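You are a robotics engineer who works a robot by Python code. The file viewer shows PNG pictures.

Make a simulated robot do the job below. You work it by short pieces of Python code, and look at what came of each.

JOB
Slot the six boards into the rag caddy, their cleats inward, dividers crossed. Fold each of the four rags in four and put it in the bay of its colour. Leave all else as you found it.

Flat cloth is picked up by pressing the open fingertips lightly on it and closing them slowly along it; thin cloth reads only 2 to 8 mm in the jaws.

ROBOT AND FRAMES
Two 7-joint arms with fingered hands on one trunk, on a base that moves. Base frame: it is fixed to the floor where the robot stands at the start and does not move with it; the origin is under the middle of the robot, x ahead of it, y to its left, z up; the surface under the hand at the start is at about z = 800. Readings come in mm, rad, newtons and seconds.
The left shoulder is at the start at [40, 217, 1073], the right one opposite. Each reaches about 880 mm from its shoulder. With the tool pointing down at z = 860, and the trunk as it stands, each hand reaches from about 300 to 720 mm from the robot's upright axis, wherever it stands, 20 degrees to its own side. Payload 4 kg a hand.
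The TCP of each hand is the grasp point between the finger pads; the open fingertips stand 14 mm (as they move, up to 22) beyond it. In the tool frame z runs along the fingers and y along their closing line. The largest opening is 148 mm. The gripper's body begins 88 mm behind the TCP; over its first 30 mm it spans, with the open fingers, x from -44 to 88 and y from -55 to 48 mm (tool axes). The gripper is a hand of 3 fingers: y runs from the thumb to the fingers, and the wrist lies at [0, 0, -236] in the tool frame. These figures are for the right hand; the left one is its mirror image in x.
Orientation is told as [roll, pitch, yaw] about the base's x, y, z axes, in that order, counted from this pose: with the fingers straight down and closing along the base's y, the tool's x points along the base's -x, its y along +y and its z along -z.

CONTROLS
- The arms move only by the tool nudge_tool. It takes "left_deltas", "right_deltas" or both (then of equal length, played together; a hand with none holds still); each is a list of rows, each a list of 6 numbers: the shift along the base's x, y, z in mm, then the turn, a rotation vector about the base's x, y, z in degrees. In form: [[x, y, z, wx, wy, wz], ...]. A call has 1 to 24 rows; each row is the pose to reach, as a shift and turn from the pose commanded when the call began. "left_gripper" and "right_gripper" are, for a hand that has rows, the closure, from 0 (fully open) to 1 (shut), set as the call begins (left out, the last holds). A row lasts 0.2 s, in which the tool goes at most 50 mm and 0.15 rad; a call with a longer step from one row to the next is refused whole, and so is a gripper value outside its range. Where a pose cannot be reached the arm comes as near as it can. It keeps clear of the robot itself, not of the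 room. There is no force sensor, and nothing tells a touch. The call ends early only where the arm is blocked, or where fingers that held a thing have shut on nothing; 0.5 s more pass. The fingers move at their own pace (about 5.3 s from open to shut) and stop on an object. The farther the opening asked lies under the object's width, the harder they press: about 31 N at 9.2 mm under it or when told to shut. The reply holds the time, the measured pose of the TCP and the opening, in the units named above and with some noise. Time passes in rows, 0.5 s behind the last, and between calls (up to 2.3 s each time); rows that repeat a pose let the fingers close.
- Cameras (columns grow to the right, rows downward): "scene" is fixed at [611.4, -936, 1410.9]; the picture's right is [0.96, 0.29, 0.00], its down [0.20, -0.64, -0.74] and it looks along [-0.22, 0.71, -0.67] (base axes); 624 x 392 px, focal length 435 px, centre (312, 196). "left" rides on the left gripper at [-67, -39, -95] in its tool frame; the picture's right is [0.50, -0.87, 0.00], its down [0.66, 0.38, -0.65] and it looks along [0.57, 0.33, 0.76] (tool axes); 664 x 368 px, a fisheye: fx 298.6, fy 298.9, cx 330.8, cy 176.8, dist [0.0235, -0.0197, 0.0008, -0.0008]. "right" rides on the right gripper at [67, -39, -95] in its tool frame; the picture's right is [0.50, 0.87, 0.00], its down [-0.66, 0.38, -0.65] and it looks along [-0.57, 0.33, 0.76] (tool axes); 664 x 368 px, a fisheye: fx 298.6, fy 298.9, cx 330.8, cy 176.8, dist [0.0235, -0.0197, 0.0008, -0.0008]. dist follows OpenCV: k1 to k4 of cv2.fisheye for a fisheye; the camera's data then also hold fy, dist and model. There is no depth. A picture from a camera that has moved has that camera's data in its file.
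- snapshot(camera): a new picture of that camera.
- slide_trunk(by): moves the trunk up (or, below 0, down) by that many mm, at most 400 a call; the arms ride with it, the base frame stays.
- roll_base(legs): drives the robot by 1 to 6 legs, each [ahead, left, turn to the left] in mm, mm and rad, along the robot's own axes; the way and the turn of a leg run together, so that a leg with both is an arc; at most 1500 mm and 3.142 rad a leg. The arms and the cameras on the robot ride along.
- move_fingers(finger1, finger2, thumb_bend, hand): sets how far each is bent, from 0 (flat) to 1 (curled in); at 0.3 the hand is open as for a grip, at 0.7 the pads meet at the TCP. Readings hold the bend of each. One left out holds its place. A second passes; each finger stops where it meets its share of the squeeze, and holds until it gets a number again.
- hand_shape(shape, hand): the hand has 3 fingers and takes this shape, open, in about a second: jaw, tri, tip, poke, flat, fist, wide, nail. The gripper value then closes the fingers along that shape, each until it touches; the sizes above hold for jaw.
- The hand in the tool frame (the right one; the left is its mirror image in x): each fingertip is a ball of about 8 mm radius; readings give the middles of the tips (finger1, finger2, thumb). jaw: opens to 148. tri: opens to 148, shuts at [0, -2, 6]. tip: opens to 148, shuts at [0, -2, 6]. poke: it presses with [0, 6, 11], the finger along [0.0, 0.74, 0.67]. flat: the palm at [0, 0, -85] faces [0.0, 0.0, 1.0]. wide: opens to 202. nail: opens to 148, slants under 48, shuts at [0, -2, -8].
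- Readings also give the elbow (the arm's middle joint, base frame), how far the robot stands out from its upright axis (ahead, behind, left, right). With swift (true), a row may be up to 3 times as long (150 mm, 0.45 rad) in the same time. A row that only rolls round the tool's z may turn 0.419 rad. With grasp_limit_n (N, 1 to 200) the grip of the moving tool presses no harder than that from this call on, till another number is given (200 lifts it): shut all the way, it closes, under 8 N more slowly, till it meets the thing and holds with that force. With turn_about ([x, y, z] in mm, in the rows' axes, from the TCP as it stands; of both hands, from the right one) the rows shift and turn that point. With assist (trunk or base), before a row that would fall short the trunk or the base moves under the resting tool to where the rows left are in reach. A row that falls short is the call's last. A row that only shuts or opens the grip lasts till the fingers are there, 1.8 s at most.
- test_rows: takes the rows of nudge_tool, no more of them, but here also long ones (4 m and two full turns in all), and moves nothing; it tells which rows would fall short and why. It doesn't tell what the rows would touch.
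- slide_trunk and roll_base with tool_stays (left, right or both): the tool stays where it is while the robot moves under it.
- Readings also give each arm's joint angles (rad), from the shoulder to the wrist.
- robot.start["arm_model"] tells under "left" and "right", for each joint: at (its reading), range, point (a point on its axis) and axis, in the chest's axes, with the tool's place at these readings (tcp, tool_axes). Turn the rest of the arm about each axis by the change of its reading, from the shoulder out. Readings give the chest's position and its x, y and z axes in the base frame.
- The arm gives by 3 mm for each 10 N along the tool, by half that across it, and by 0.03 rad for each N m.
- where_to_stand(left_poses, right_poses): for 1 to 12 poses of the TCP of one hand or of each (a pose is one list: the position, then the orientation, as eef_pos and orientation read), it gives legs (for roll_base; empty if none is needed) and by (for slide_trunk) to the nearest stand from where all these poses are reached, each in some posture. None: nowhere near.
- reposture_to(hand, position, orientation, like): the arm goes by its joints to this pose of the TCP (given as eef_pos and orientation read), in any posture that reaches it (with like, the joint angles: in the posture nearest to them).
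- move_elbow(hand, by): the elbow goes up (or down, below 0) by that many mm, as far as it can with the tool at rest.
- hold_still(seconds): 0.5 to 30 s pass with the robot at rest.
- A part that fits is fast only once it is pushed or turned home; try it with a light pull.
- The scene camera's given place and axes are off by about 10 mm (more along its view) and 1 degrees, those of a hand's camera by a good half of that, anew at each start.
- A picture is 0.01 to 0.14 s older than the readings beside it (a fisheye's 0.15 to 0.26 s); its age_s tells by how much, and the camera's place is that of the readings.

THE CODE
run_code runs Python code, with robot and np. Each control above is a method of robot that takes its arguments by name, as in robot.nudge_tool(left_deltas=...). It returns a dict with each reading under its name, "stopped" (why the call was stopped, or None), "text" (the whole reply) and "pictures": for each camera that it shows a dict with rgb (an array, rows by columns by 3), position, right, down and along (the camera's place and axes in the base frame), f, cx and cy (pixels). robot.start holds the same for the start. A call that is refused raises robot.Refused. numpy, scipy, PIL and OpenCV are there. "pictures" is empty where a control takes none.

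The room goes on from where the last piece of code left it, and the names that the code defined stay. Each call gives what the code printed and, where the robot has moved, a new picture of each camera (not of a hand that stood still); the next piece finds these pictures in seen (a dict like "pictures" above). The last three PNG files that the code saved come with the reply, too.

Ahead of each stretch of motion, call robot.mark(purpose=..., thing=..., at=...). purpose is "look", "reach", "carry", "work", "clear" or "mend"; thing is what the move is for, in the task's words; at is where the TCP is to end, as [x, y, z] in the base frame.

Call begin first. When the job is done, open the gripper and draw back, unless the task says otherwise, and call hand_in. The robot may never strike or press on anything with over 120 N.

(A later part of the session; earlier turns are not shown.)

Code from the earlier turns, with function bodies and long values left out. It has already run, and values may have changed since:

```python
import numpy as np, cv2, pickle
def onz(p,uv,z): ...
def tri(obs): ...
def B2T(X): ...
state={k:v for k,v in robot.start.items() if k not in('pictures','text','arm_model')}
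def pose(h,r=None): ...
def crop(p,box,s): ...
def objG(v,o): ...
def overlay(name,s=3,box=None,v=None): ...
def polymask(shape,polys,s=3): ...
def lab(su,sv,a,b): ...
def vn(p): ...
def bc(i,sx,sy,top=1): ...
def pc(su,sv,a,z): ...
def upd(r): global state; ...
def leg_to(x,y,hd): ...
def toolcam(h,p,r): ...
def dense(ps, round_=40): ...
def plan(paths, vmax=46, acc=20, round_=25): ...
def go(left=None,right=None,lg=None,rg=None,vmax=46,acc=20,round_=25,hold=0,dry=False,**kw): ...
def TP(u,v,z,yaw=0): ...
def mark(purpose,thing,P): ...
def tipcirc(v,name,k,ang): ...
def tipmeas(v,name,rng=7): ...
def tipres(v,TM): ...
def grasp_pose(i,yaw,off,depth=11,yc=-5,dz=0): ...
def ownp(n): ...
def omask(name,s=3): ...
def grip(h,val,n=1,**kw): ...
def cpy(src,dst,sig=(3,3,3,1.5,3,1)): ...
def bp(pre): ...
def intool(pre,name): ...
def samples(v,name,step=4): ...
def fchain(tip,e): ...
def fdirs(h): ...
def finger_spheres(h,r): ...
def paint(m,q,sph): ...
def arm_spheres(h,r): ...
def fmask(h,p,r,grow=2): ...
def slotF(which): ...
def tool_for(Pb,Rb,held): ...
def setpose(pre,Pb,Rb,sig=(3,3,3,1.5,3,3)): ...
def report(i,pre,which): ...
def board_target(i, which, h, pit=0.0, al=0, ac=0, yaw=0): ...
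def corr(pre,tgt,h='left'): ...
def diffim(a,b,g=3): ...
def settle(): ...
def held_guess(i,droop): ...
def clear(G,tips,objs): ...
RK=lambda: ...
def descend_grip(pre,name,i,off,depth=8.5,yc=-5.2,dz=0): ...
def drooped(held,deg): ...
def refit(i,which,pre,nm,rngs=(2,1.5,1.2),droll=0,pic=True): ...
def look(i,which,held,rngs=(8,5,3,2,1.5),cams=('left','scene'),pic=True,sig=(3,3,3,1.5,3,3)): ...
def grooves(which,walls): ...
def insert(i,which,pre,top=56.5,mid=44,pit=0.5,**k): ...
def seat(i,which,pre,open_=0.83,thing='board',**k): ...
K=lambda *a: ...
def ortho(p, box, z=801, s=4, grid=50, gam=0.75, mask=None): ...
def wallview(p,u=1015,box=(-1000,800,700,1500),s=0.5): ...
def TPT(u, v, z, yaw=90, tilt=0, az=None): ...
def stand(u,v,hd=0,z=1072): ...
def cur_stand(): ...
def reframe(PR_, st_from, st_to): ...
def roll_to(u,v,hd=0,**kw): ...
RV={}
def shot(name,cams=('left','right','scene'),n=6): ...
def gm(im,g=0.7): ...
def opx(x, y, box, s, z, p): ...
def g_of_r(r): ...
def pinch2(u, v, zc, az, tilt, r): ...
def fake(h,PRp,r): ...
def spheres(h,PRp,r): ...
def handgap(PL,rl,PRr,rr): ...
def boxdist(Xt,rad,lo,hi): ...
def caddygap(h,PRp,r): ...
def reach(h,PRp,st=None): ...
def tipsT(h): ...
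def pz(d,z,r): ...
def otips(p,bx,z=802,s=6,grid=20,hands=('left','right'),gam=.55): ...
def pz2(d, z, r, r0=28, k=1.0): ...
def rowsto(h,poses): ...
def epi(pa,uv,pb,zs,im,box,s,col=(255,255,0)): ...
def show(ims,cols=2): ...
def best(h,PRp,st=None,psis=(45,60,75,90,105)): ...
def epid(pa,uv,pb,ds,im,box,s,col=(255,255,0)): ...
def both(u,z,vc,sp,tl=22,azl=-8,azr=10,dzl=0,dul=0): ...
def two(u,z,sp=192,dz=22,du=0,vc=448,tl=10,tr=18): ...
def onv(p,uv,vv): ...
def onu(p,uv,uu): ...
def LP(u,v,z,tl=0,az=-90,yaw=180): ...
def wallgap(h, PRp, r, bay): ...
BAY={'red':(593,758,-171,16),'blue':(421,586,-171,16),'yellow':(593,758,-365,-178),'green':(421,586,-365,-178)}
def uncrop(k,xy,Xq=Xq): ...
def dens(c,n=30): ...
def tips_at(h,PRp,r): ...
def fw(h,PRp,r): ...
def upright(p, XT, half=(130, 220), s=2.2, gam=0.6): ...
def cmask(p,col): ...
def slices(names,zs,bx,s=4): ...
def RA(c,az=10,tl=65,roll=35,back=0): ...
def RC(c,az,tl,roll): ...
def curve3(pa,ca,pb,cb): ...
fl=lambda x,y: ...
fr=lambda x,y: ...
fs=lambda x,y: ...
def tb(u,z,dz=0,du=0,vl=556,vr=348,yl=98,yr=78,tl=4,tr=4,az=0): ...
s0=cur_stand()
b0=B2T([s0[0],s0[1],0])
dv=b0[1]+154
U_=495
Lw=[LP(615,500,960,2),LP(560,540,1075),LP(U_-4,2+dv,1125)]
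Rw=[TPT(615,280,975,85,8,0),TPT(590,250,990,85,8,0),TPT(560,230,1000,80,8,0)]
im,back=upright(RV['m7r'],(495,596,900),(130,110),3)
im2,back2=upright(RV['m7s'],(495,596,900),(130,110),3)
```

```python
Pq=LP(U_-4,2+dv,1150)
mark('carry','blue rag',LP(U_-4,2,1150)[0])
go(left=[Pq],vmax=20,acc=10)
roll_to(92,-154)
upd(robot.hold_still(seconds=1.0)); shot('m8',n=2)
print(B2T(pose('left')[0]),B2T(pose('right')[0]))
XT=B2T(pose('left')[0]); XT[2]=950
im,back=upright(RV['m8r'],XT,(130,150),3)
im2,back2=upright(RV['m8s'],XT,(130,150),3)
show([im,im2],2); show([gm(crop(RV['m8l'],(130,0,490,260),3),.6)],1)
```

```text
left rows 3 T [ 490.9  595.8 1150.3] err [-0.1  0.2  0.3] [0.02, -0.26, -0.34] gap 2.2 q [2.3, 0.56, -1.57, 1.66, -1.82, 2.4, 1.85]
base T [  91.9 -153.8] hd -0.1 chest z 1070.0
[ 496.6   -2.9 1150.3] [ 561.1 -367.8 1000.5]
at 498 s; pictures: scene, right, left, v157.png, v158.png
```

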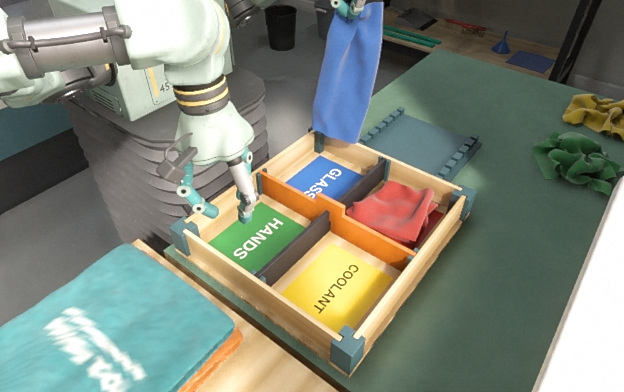

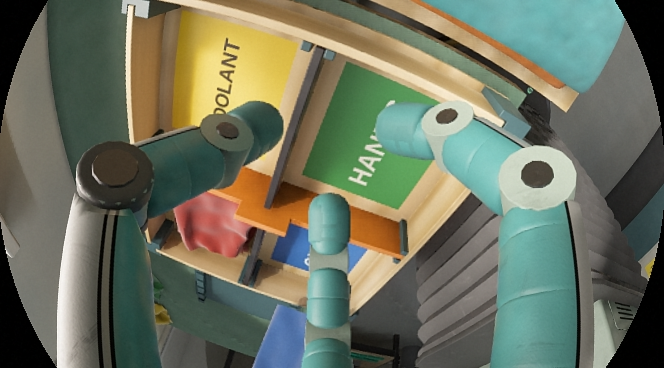

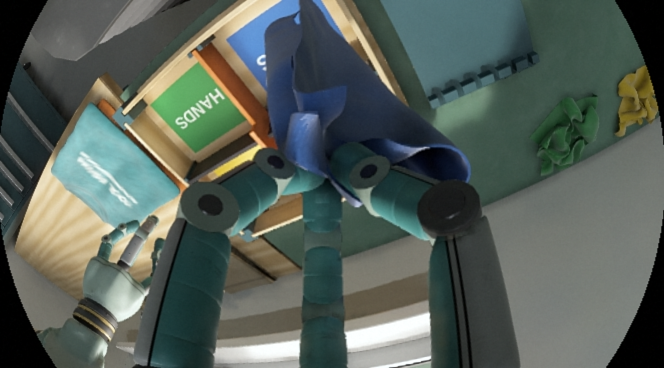

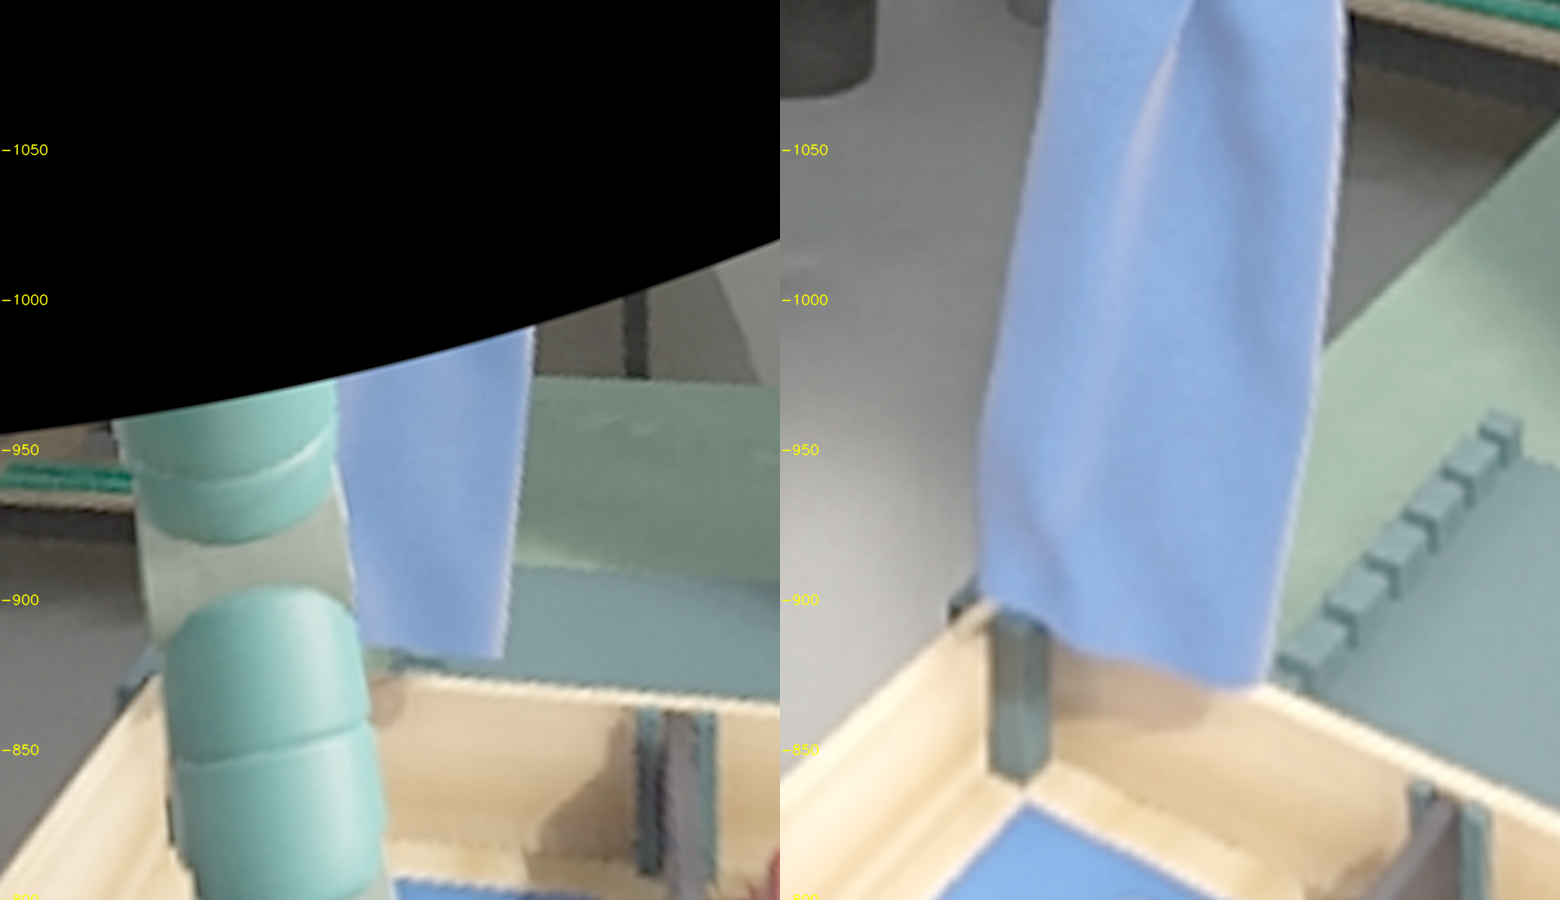

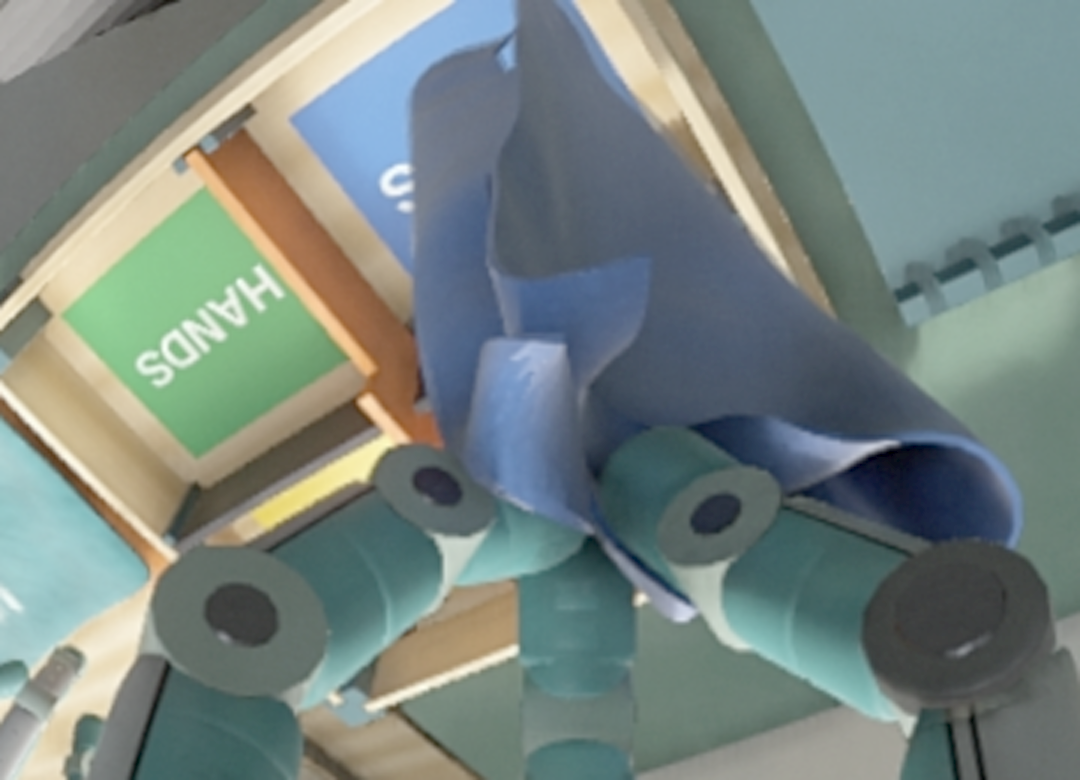

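```python
X,e=tri([back((503,657)),back2((488,685))]); print(B2T(X),e)
for p,uv in (back((503,657)),back2((488,685)),back2((205,603))):
    print(p['cam'],uv)
    for z in (870,880,890,900): print('  ',z,B2T(onz(p,np.array([uv]),z)))
p=RV['m8l']
for uv in ((130+517/3,32/3),(130+420/3,75/3),(130+520/3,0),(130+570/3,0)):
    print(uv,[B2T(onz(p,np.array([uv]),z))[0].round(0).tolist() for z in (880,890,900)])
show([gm(crop(RV['m8s'],(290,0,410,160),7),.9),gm(crop(RV['m8l'],(250,0,350,70),8),.7)],2)
```

```text
[533.7  -1.  883.9] [0.5, 0.4]
right [276.7 303.4]
   870 [[531.7  27.2 870. ]]
   880 [[533.6   5.7 880. ]]
   890 [[535.4 -15.8 890. ]]
   900 [[537.3 -37.3 900. ]]
scene [357.7 142.5]
   870 [[522.8  17.  870. ]]
   880 [[530.    4.7 880. ]]
   890 [[537.3  -7.5 890. ]]
   900 [[544.5 -19.8 900. ]]
scene [313.6 129.2]
   870 [[418.3  -2.  870. ]]
   880 [[427.5 -13.8 880. ]]
   890 [[436.7 -25.7 890. ]]
   900 [[445.8 -37.6 900. ]]
(302.33333333333337, 10.666666666666666) [[460.0, -19.0, 880.0], [459.0, -17.0, 890.0], [458.0, -15.0, 900.0]]
(270.0, 25.0) [[454.0, -61.0, 880.0], [453.0, -58.0, 890.0], [452.0, -55.0, 900.0]]
(303.33333333333337, 0) [[450.0, -11.0, 880.0], [449.0, -9.0, 890.0], [448.0, -8.0, 900.0]]
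(320.0, 0) [[460.0, 6.0, 880.0], [459.0, 7.0, 890.0], [458.0, 8.0, 900.0]]
at 498 s; pictures: v159.png
```

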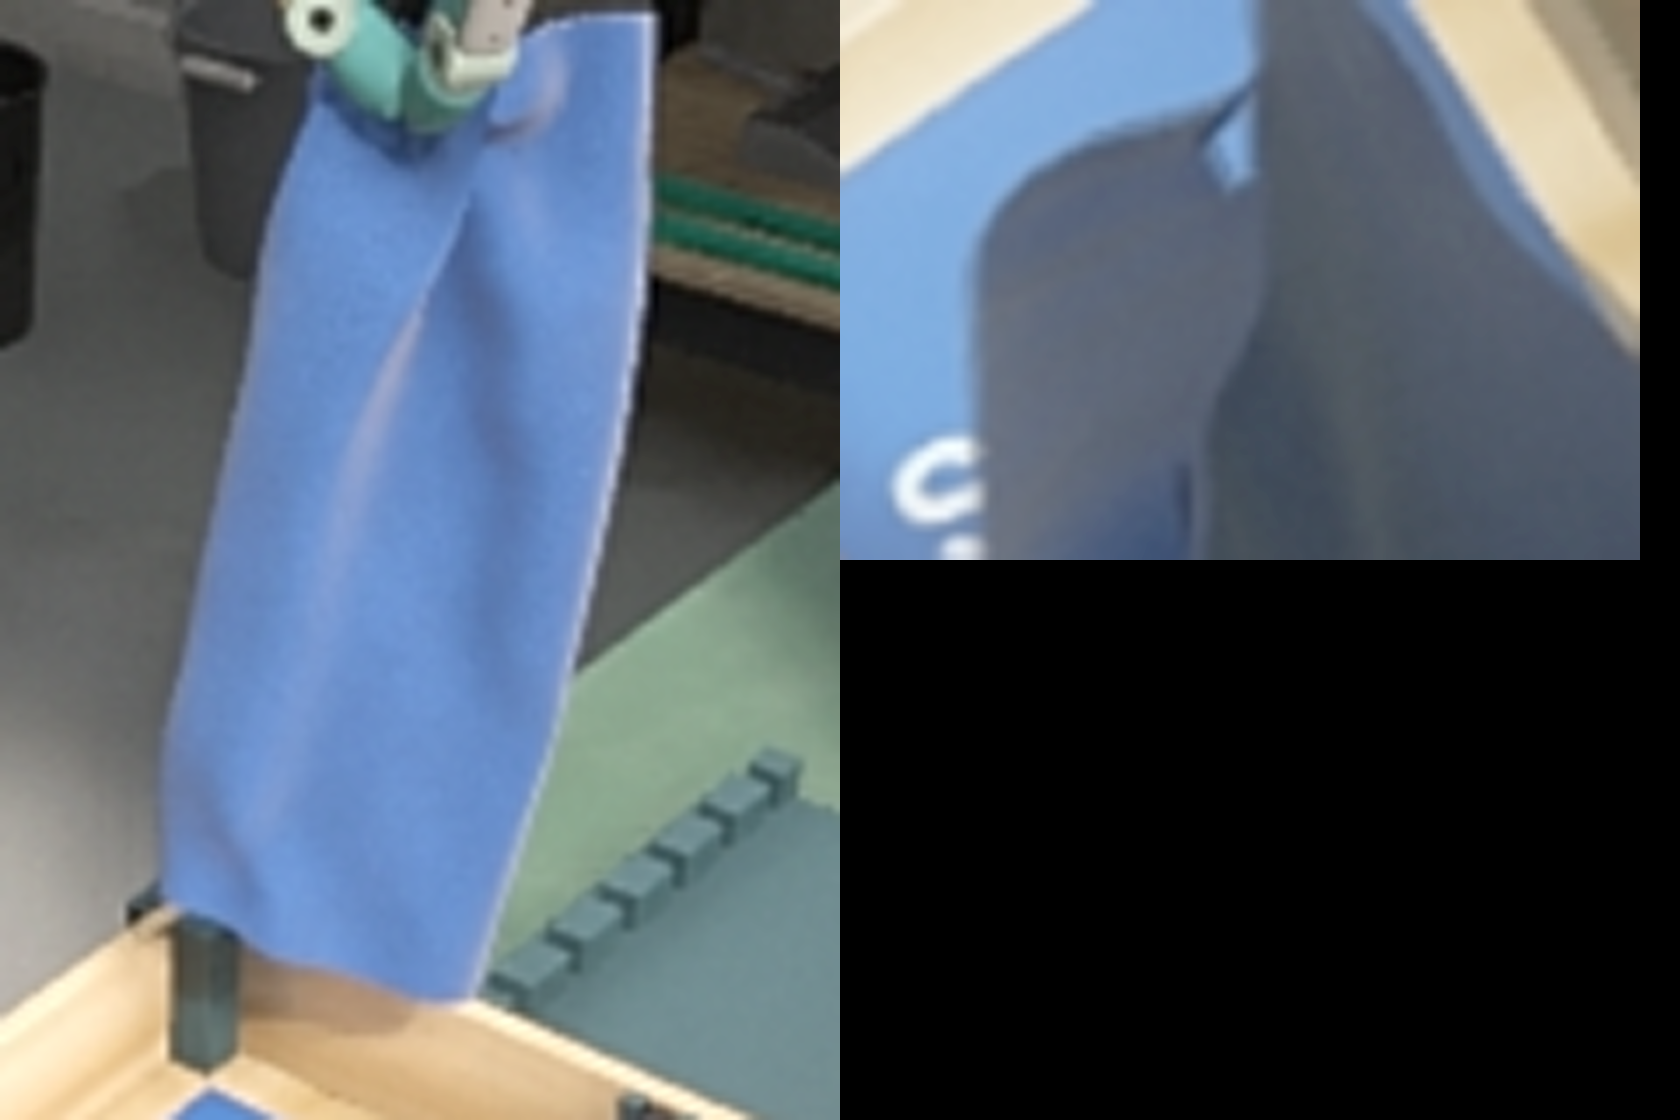

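```python
W=[LP(514,-9,1102),LP(515,-26,1064),LP(513,-62,1035),LP(505,-163,940)]
go(left=W,dry=True)
print([wallgap('left',w,10,BAY['blue']) for w in W[-1:]],handgap(W[-1],10,pose('right'),27))
mark('work','blue rag',W[-1][0])
go(left=W,vmax=26,acc=8,round_=15)
settle(); shot('m9',n=3)
bx=(400,620,-200,50)
show([gm(RV['m9l']['rgb'],.8),gm(crop(RV['m9s'],(250,80,430,230),4),1.0),otips(RV['m9l'],bx,810,3,20,gam=.8),otips(RV['m9s'],bx,810,3,20,gam=.9)],2)
```

```text
8 rows; every row is in reach
left fingertips at the last pose, as now bent (base frame): [[397.0, -343.0, 934.0], [410.0, -349.0, 934.0], [410.0, -331.0, 934.0]]
[[np.float64(95.9), np.float64(93.7), np.float64(63.9), np.float64(166.7)]] 100.0176157565241
left rows 14 T [ 504.6 -163.5  939.6] err [-0.6 -0.3 -0.4] [-0.21, -0.22, 0.17] gap 2.2 q [1.79, 0.23, -1.48, 1.84, -2.01, 2.01, 2.54]
at 502 s; pictures: scene, left, v160.png
```

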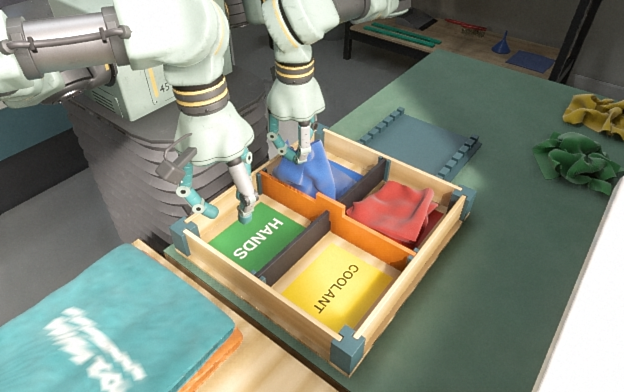

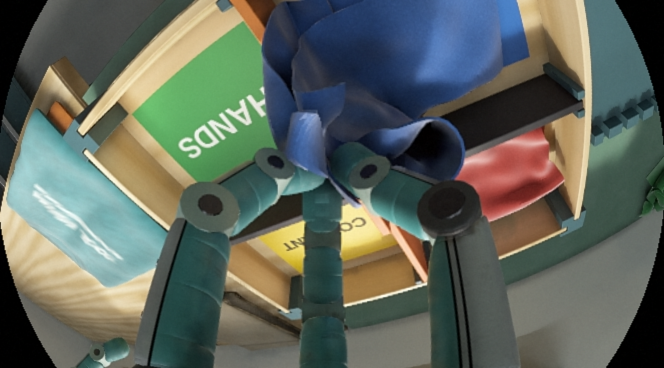

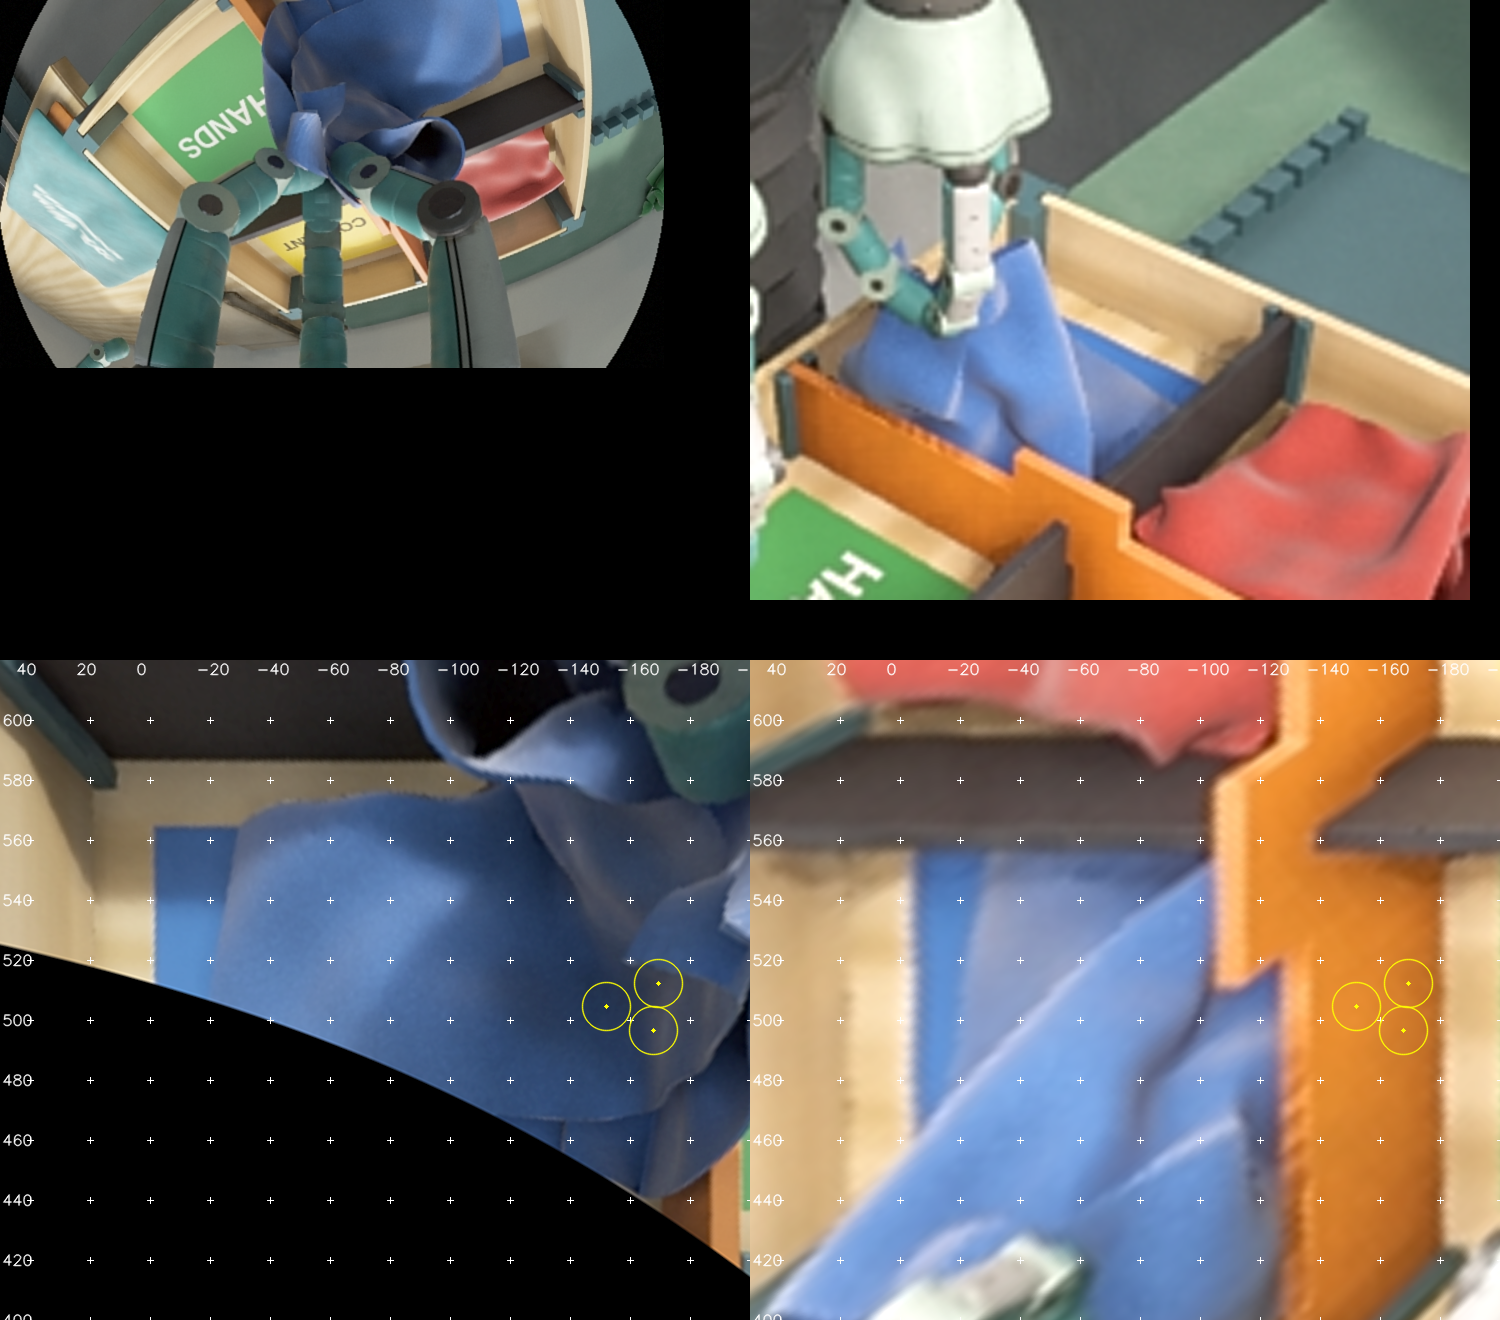

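```python
shot('m9',n=8)
show([gm(crop(RV['m9l'],(250,0,560,150),5.5),.7)],1)
show([gm(crop(RV['m9r'],(220,180,400,330),5),.9),gm(crop(RV['m9s'],(260,130,380,210),8),1.0)],2)
```

```text
scaled 0.99
at 502 s; pictures: v161.png, v162.png
```

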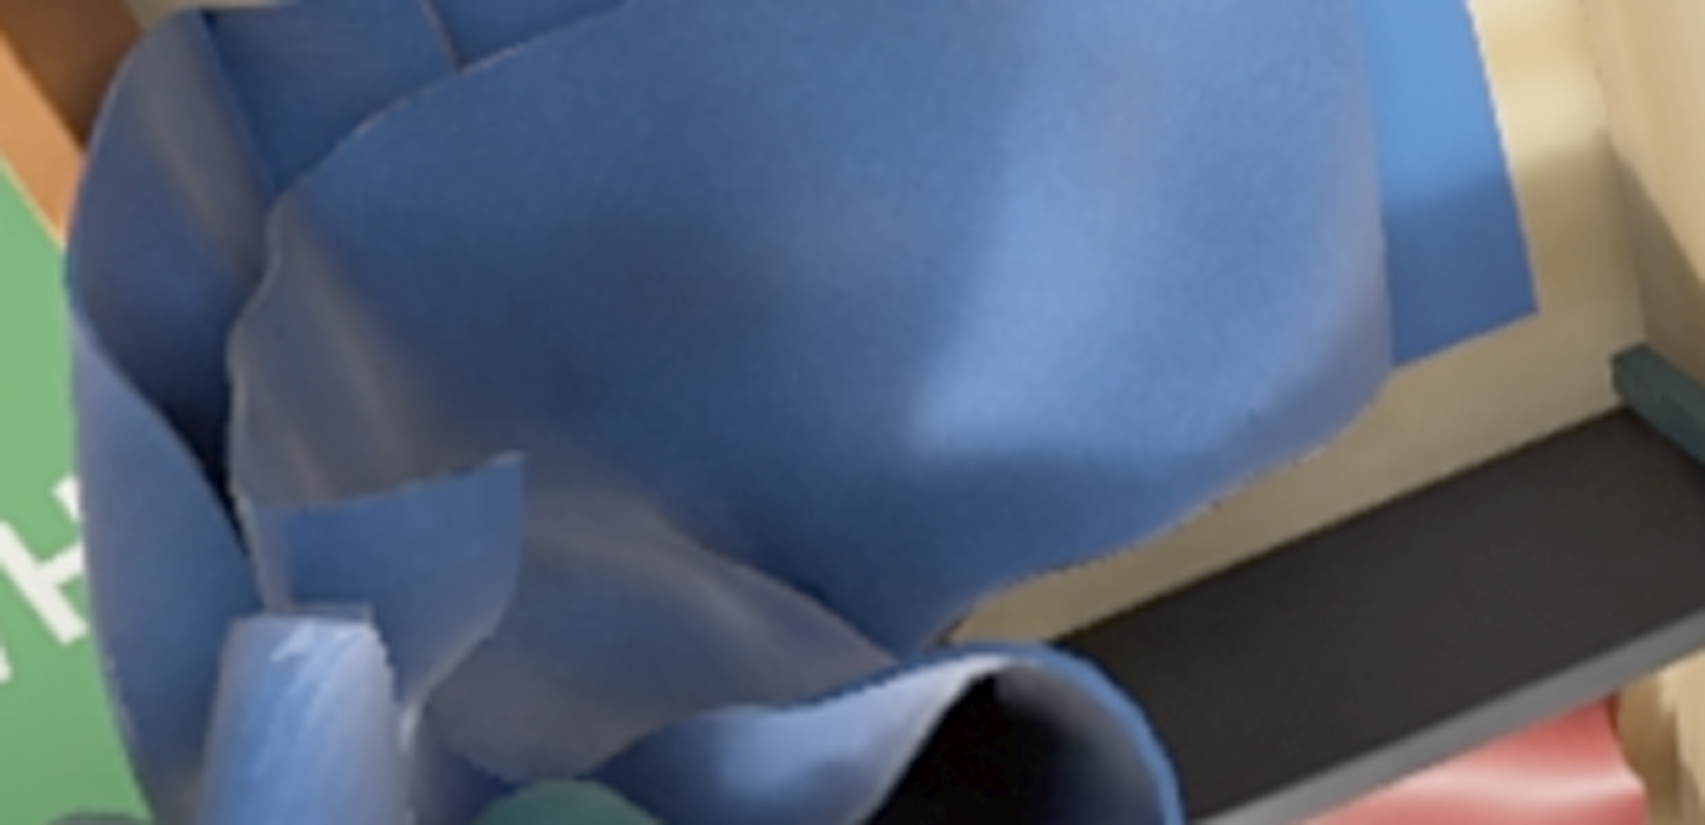

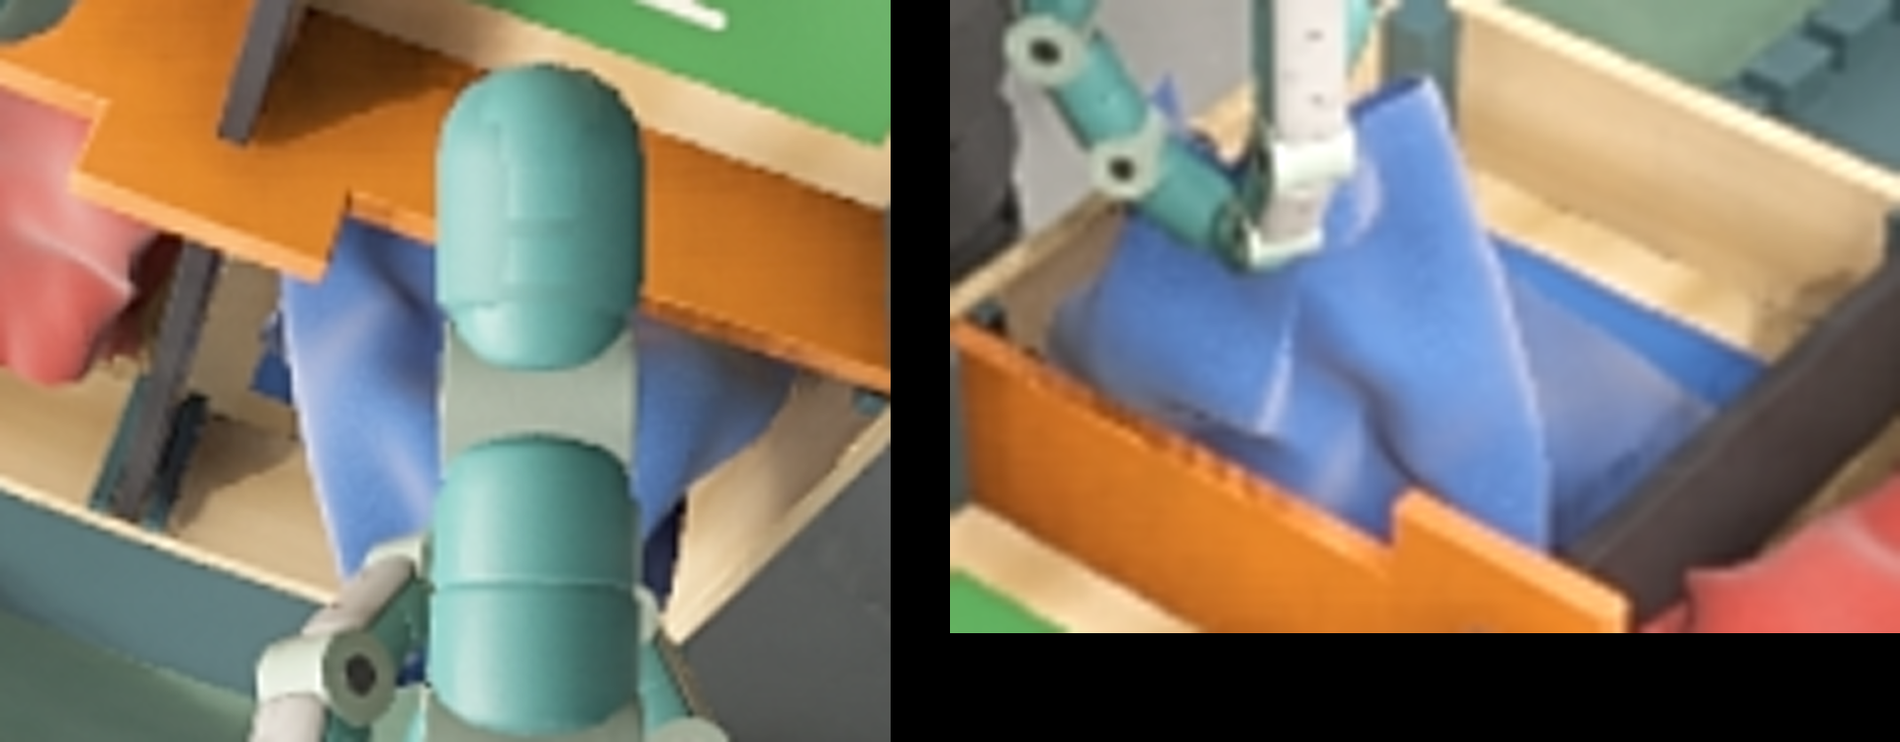

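```python
W=[LP(506,-120,931),LP(508,-72,893),LP(509,-54,866,3,90)]
print([np.round(wallgap('left',w,10,BAY['blue']),0).tolist() for w in W])
mark('work','blue rag',W[-1][0])
go(left=W,vmax=22,acc=8,round_=12)
settle(); shot('n0',n=4)
bx=(400,620,-200,50)
show([gm(RV['n0l']['rgb'],.8),gm(crop(RV['n0s'],(250,100,400,225),5),1.0),otips(RV['n0l'],bx,815,3,20,gam=.8),otips(RV['n0s'],bx,815,3,20,gam=.9)],2)
```

```text
[[91.0, 87.0, 70.0, 126.0], [67.0, 60.0, 86.0, 65.0], [55.0, 45.0, 91.0, 37.0]]
left rows 9 T [509.2 -53.1 865.6] err [ 0.5  0.7 -0.4] [0.09, 0.27, -0.34] gap 2.2 q [1.69, 0.5, -1.61, 2.04, -2.11, 1.95, 2.47]
at 505 s; pictures: scene, left, v163.png
```

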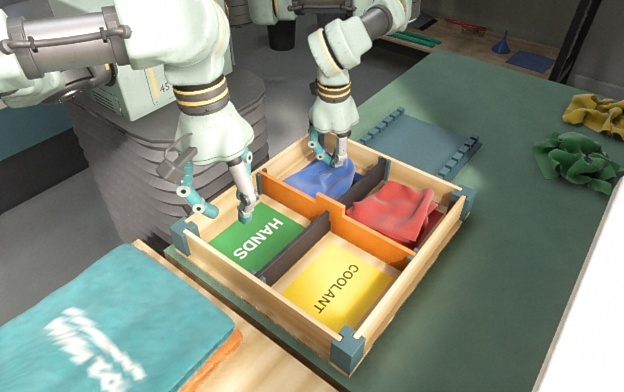

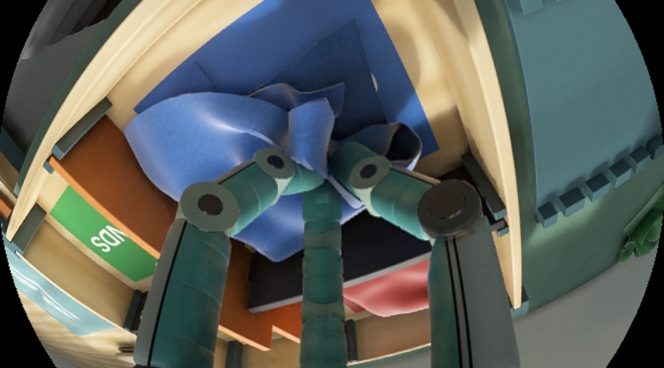

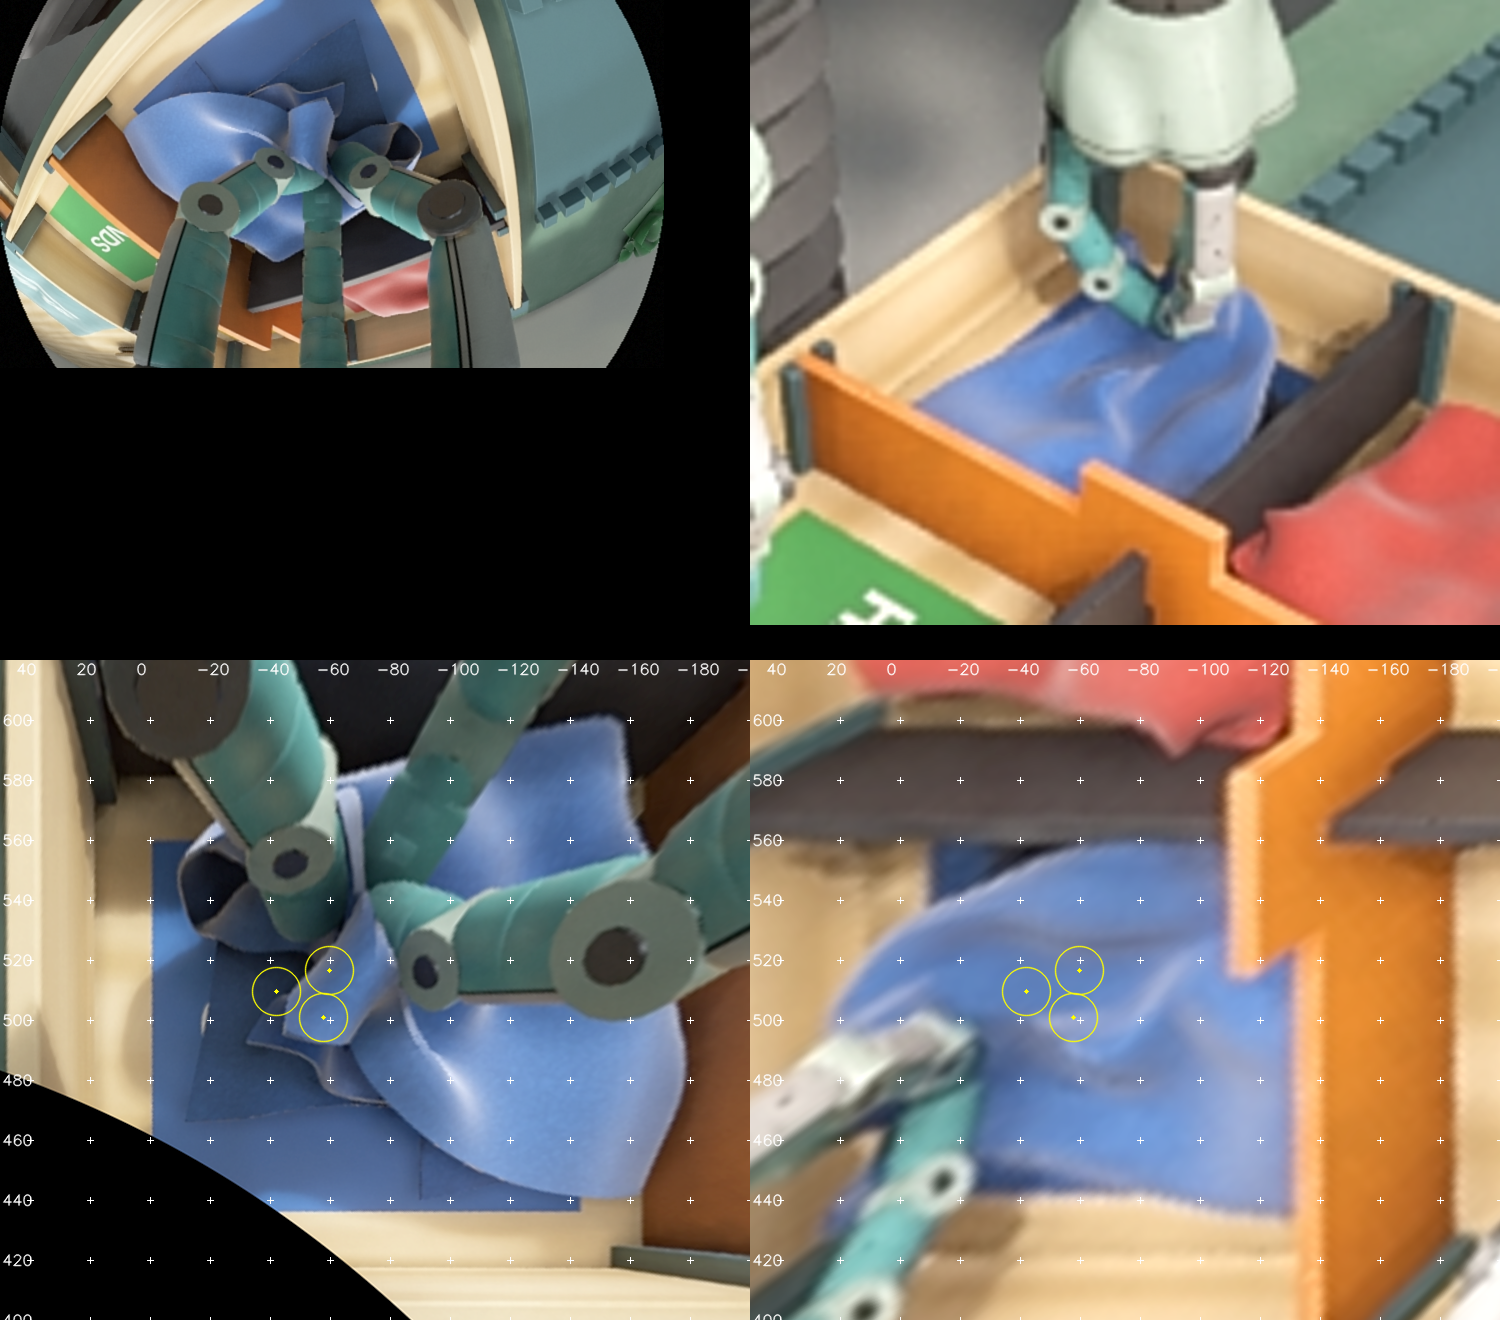

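```python
shot('n0',('left',),n=12)
def enh(im,lo=None,hi=None):
    a=im.astype(float); lo=np.percentile(a,1) if lo is None else lo; hi=np.percentile(a,99) if hi is None else hi
    return np.clip((a-lo)/(hi-lo)*255,0,255).astype(np.uint8)
show([enh(crop(RV['n0l'],(120,0,440,190),5.5),10,200)],1)
show([enh(crop(RV['n0l'],(150,30,290,120),11),30,170)],1)
```

```text
at 505 s; pictures: v164.png, v165.png
```

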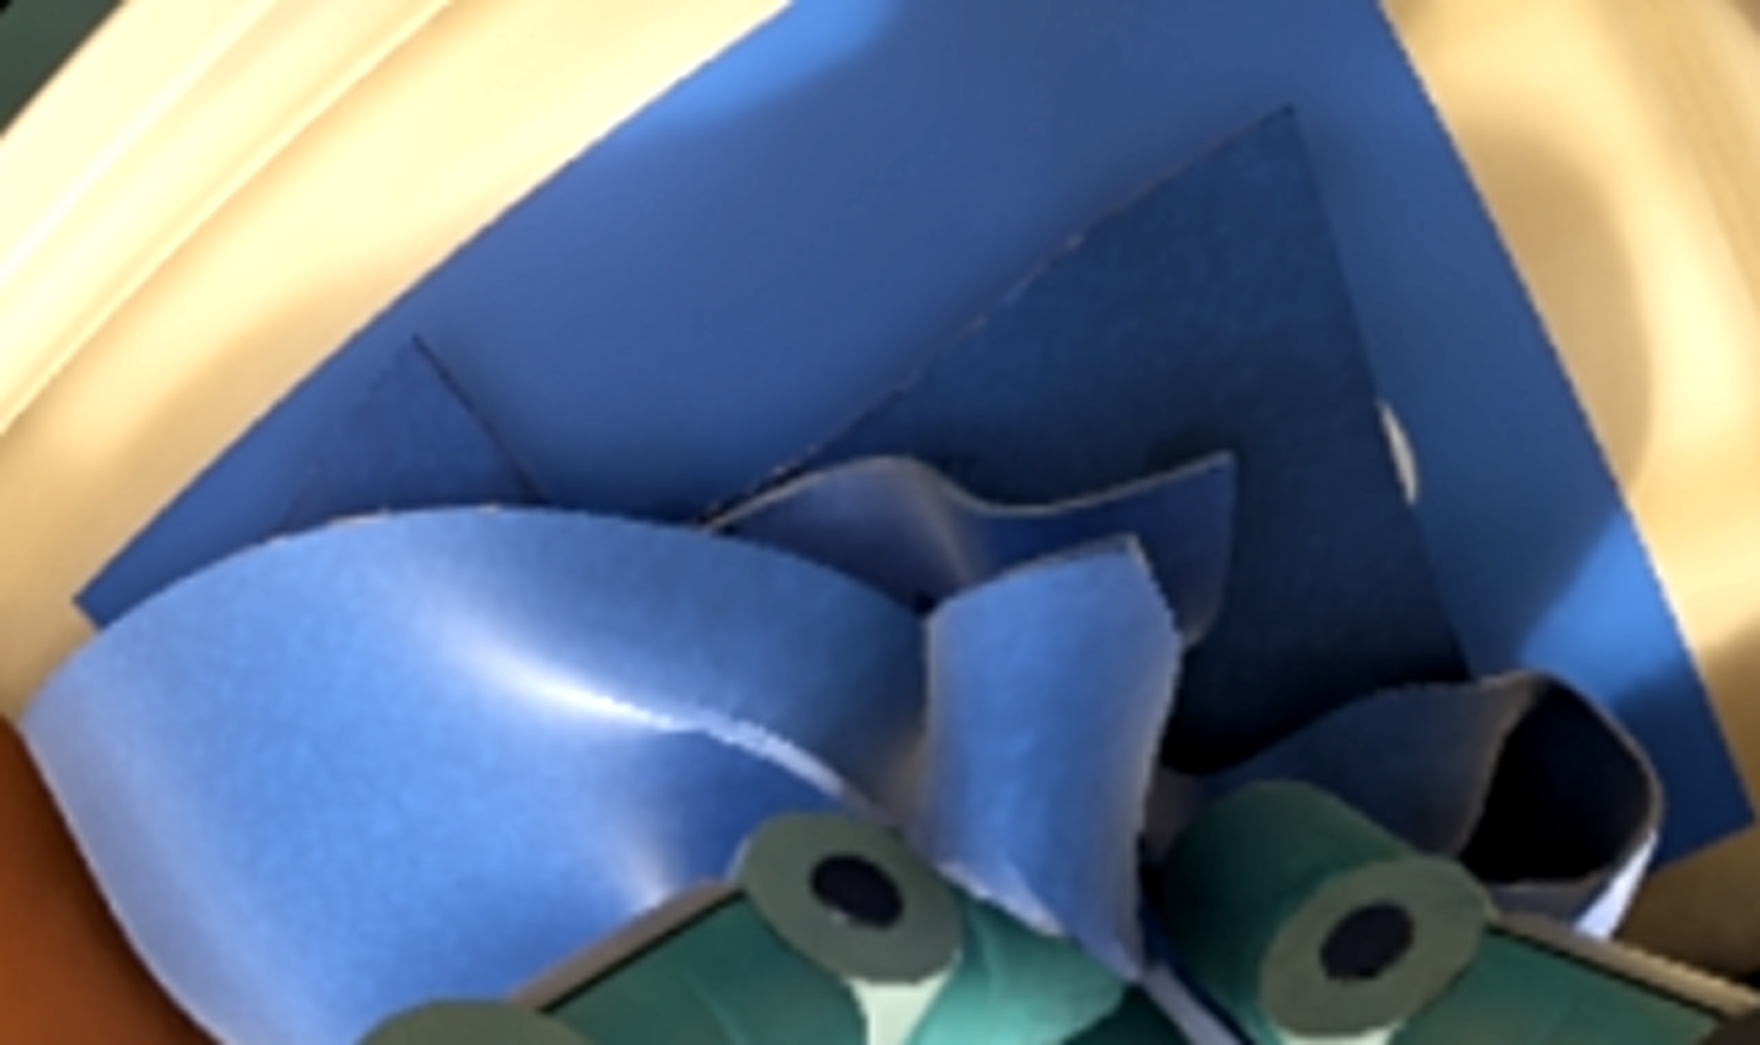

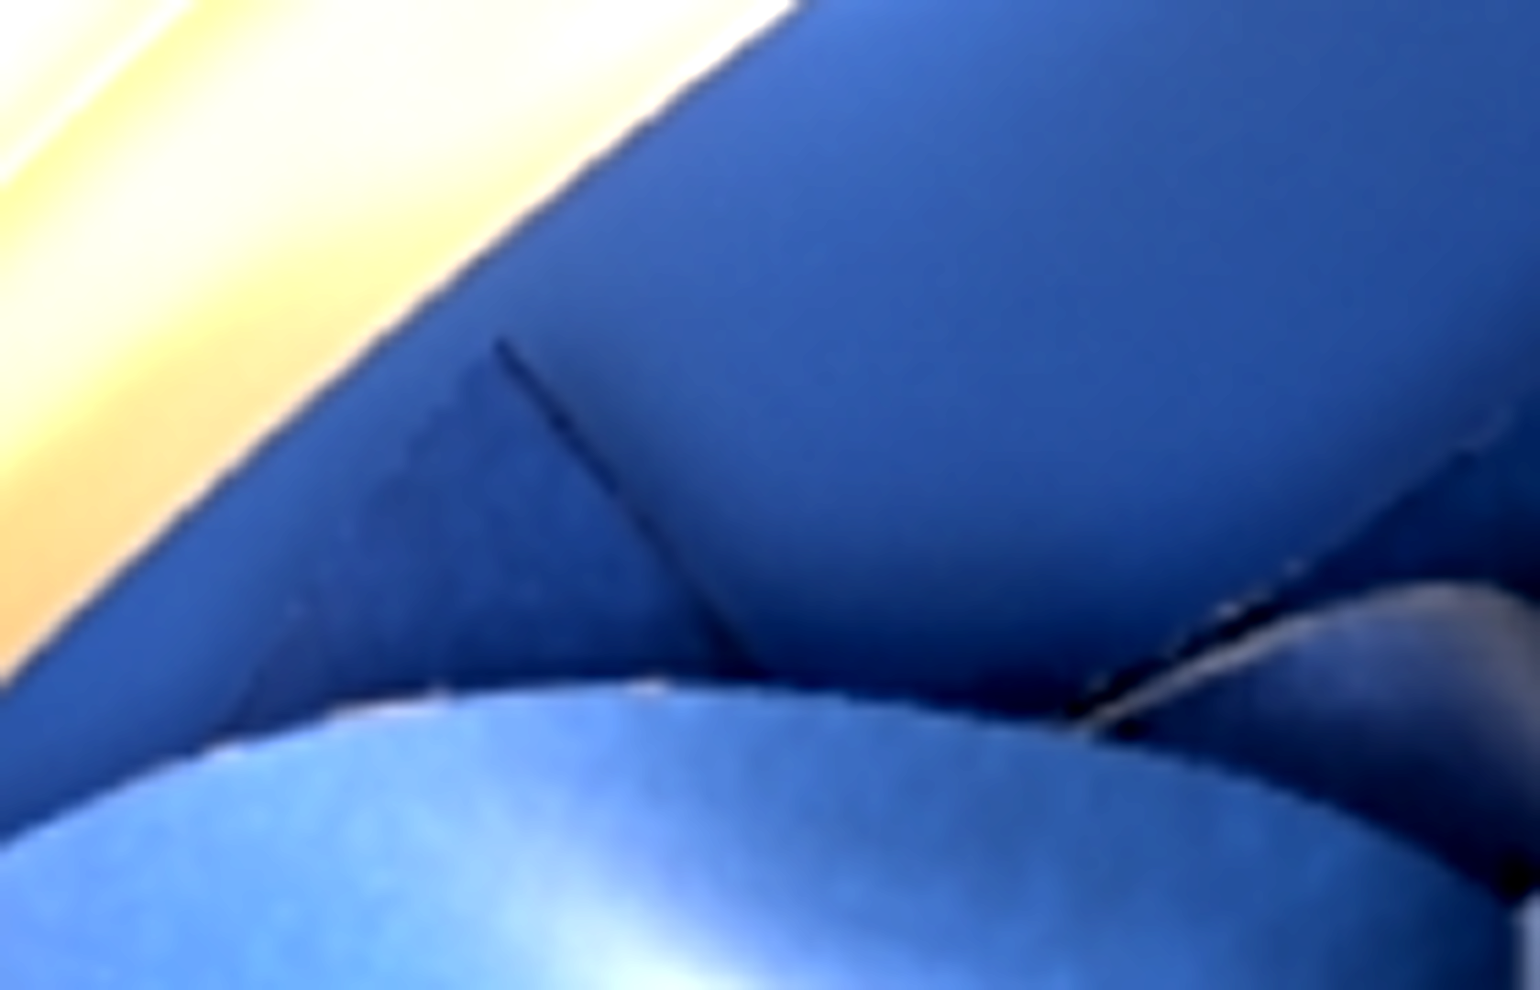

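```python
W=[LP(509,-78,935),LP(510,-60,1060),LP(512,-20,1146),LP(512,40,1150),LP(512,88,1140)]
go(left=W,dry=True)
mark('mend','blue rag',W[-1][0])
go(left=W,vmax=32,acc=10,round_=20)
upd(robot.hold_still(seconds=0.8)); shot('n1',n=2)
XT=B2T(pose('left')[0]); XT[2]=980
im,back=upright(RV['n1r'],XT,(130,150),3,.8)
im2,back2=upright(RV['n1s'],XT,(130,150),3,.9)
show([im,im2],2); show([gm(crop(RV['n1l'],(130,0,490,260),3),.6)],1)
```

```text
11 rows; every row is in reach
left fingertips at the last pose, as now bent (base frame): [[499.0, -114.0, 1134.0], [512.0, -120.0, 1134.0], [512.0, -102.0, 1133.0]]
left rows 15 T [ 512.3   88.  1139.4] err [ 0.3 -0.2 -0.6] [0.0, 0.0, -0.06] gap 2.2 q [2.36, 0.74, -1.74, 1.65, -1.88, 2.42, 1.61]
at 510 s; pictures: scene, left, v166.png, v167.png
```

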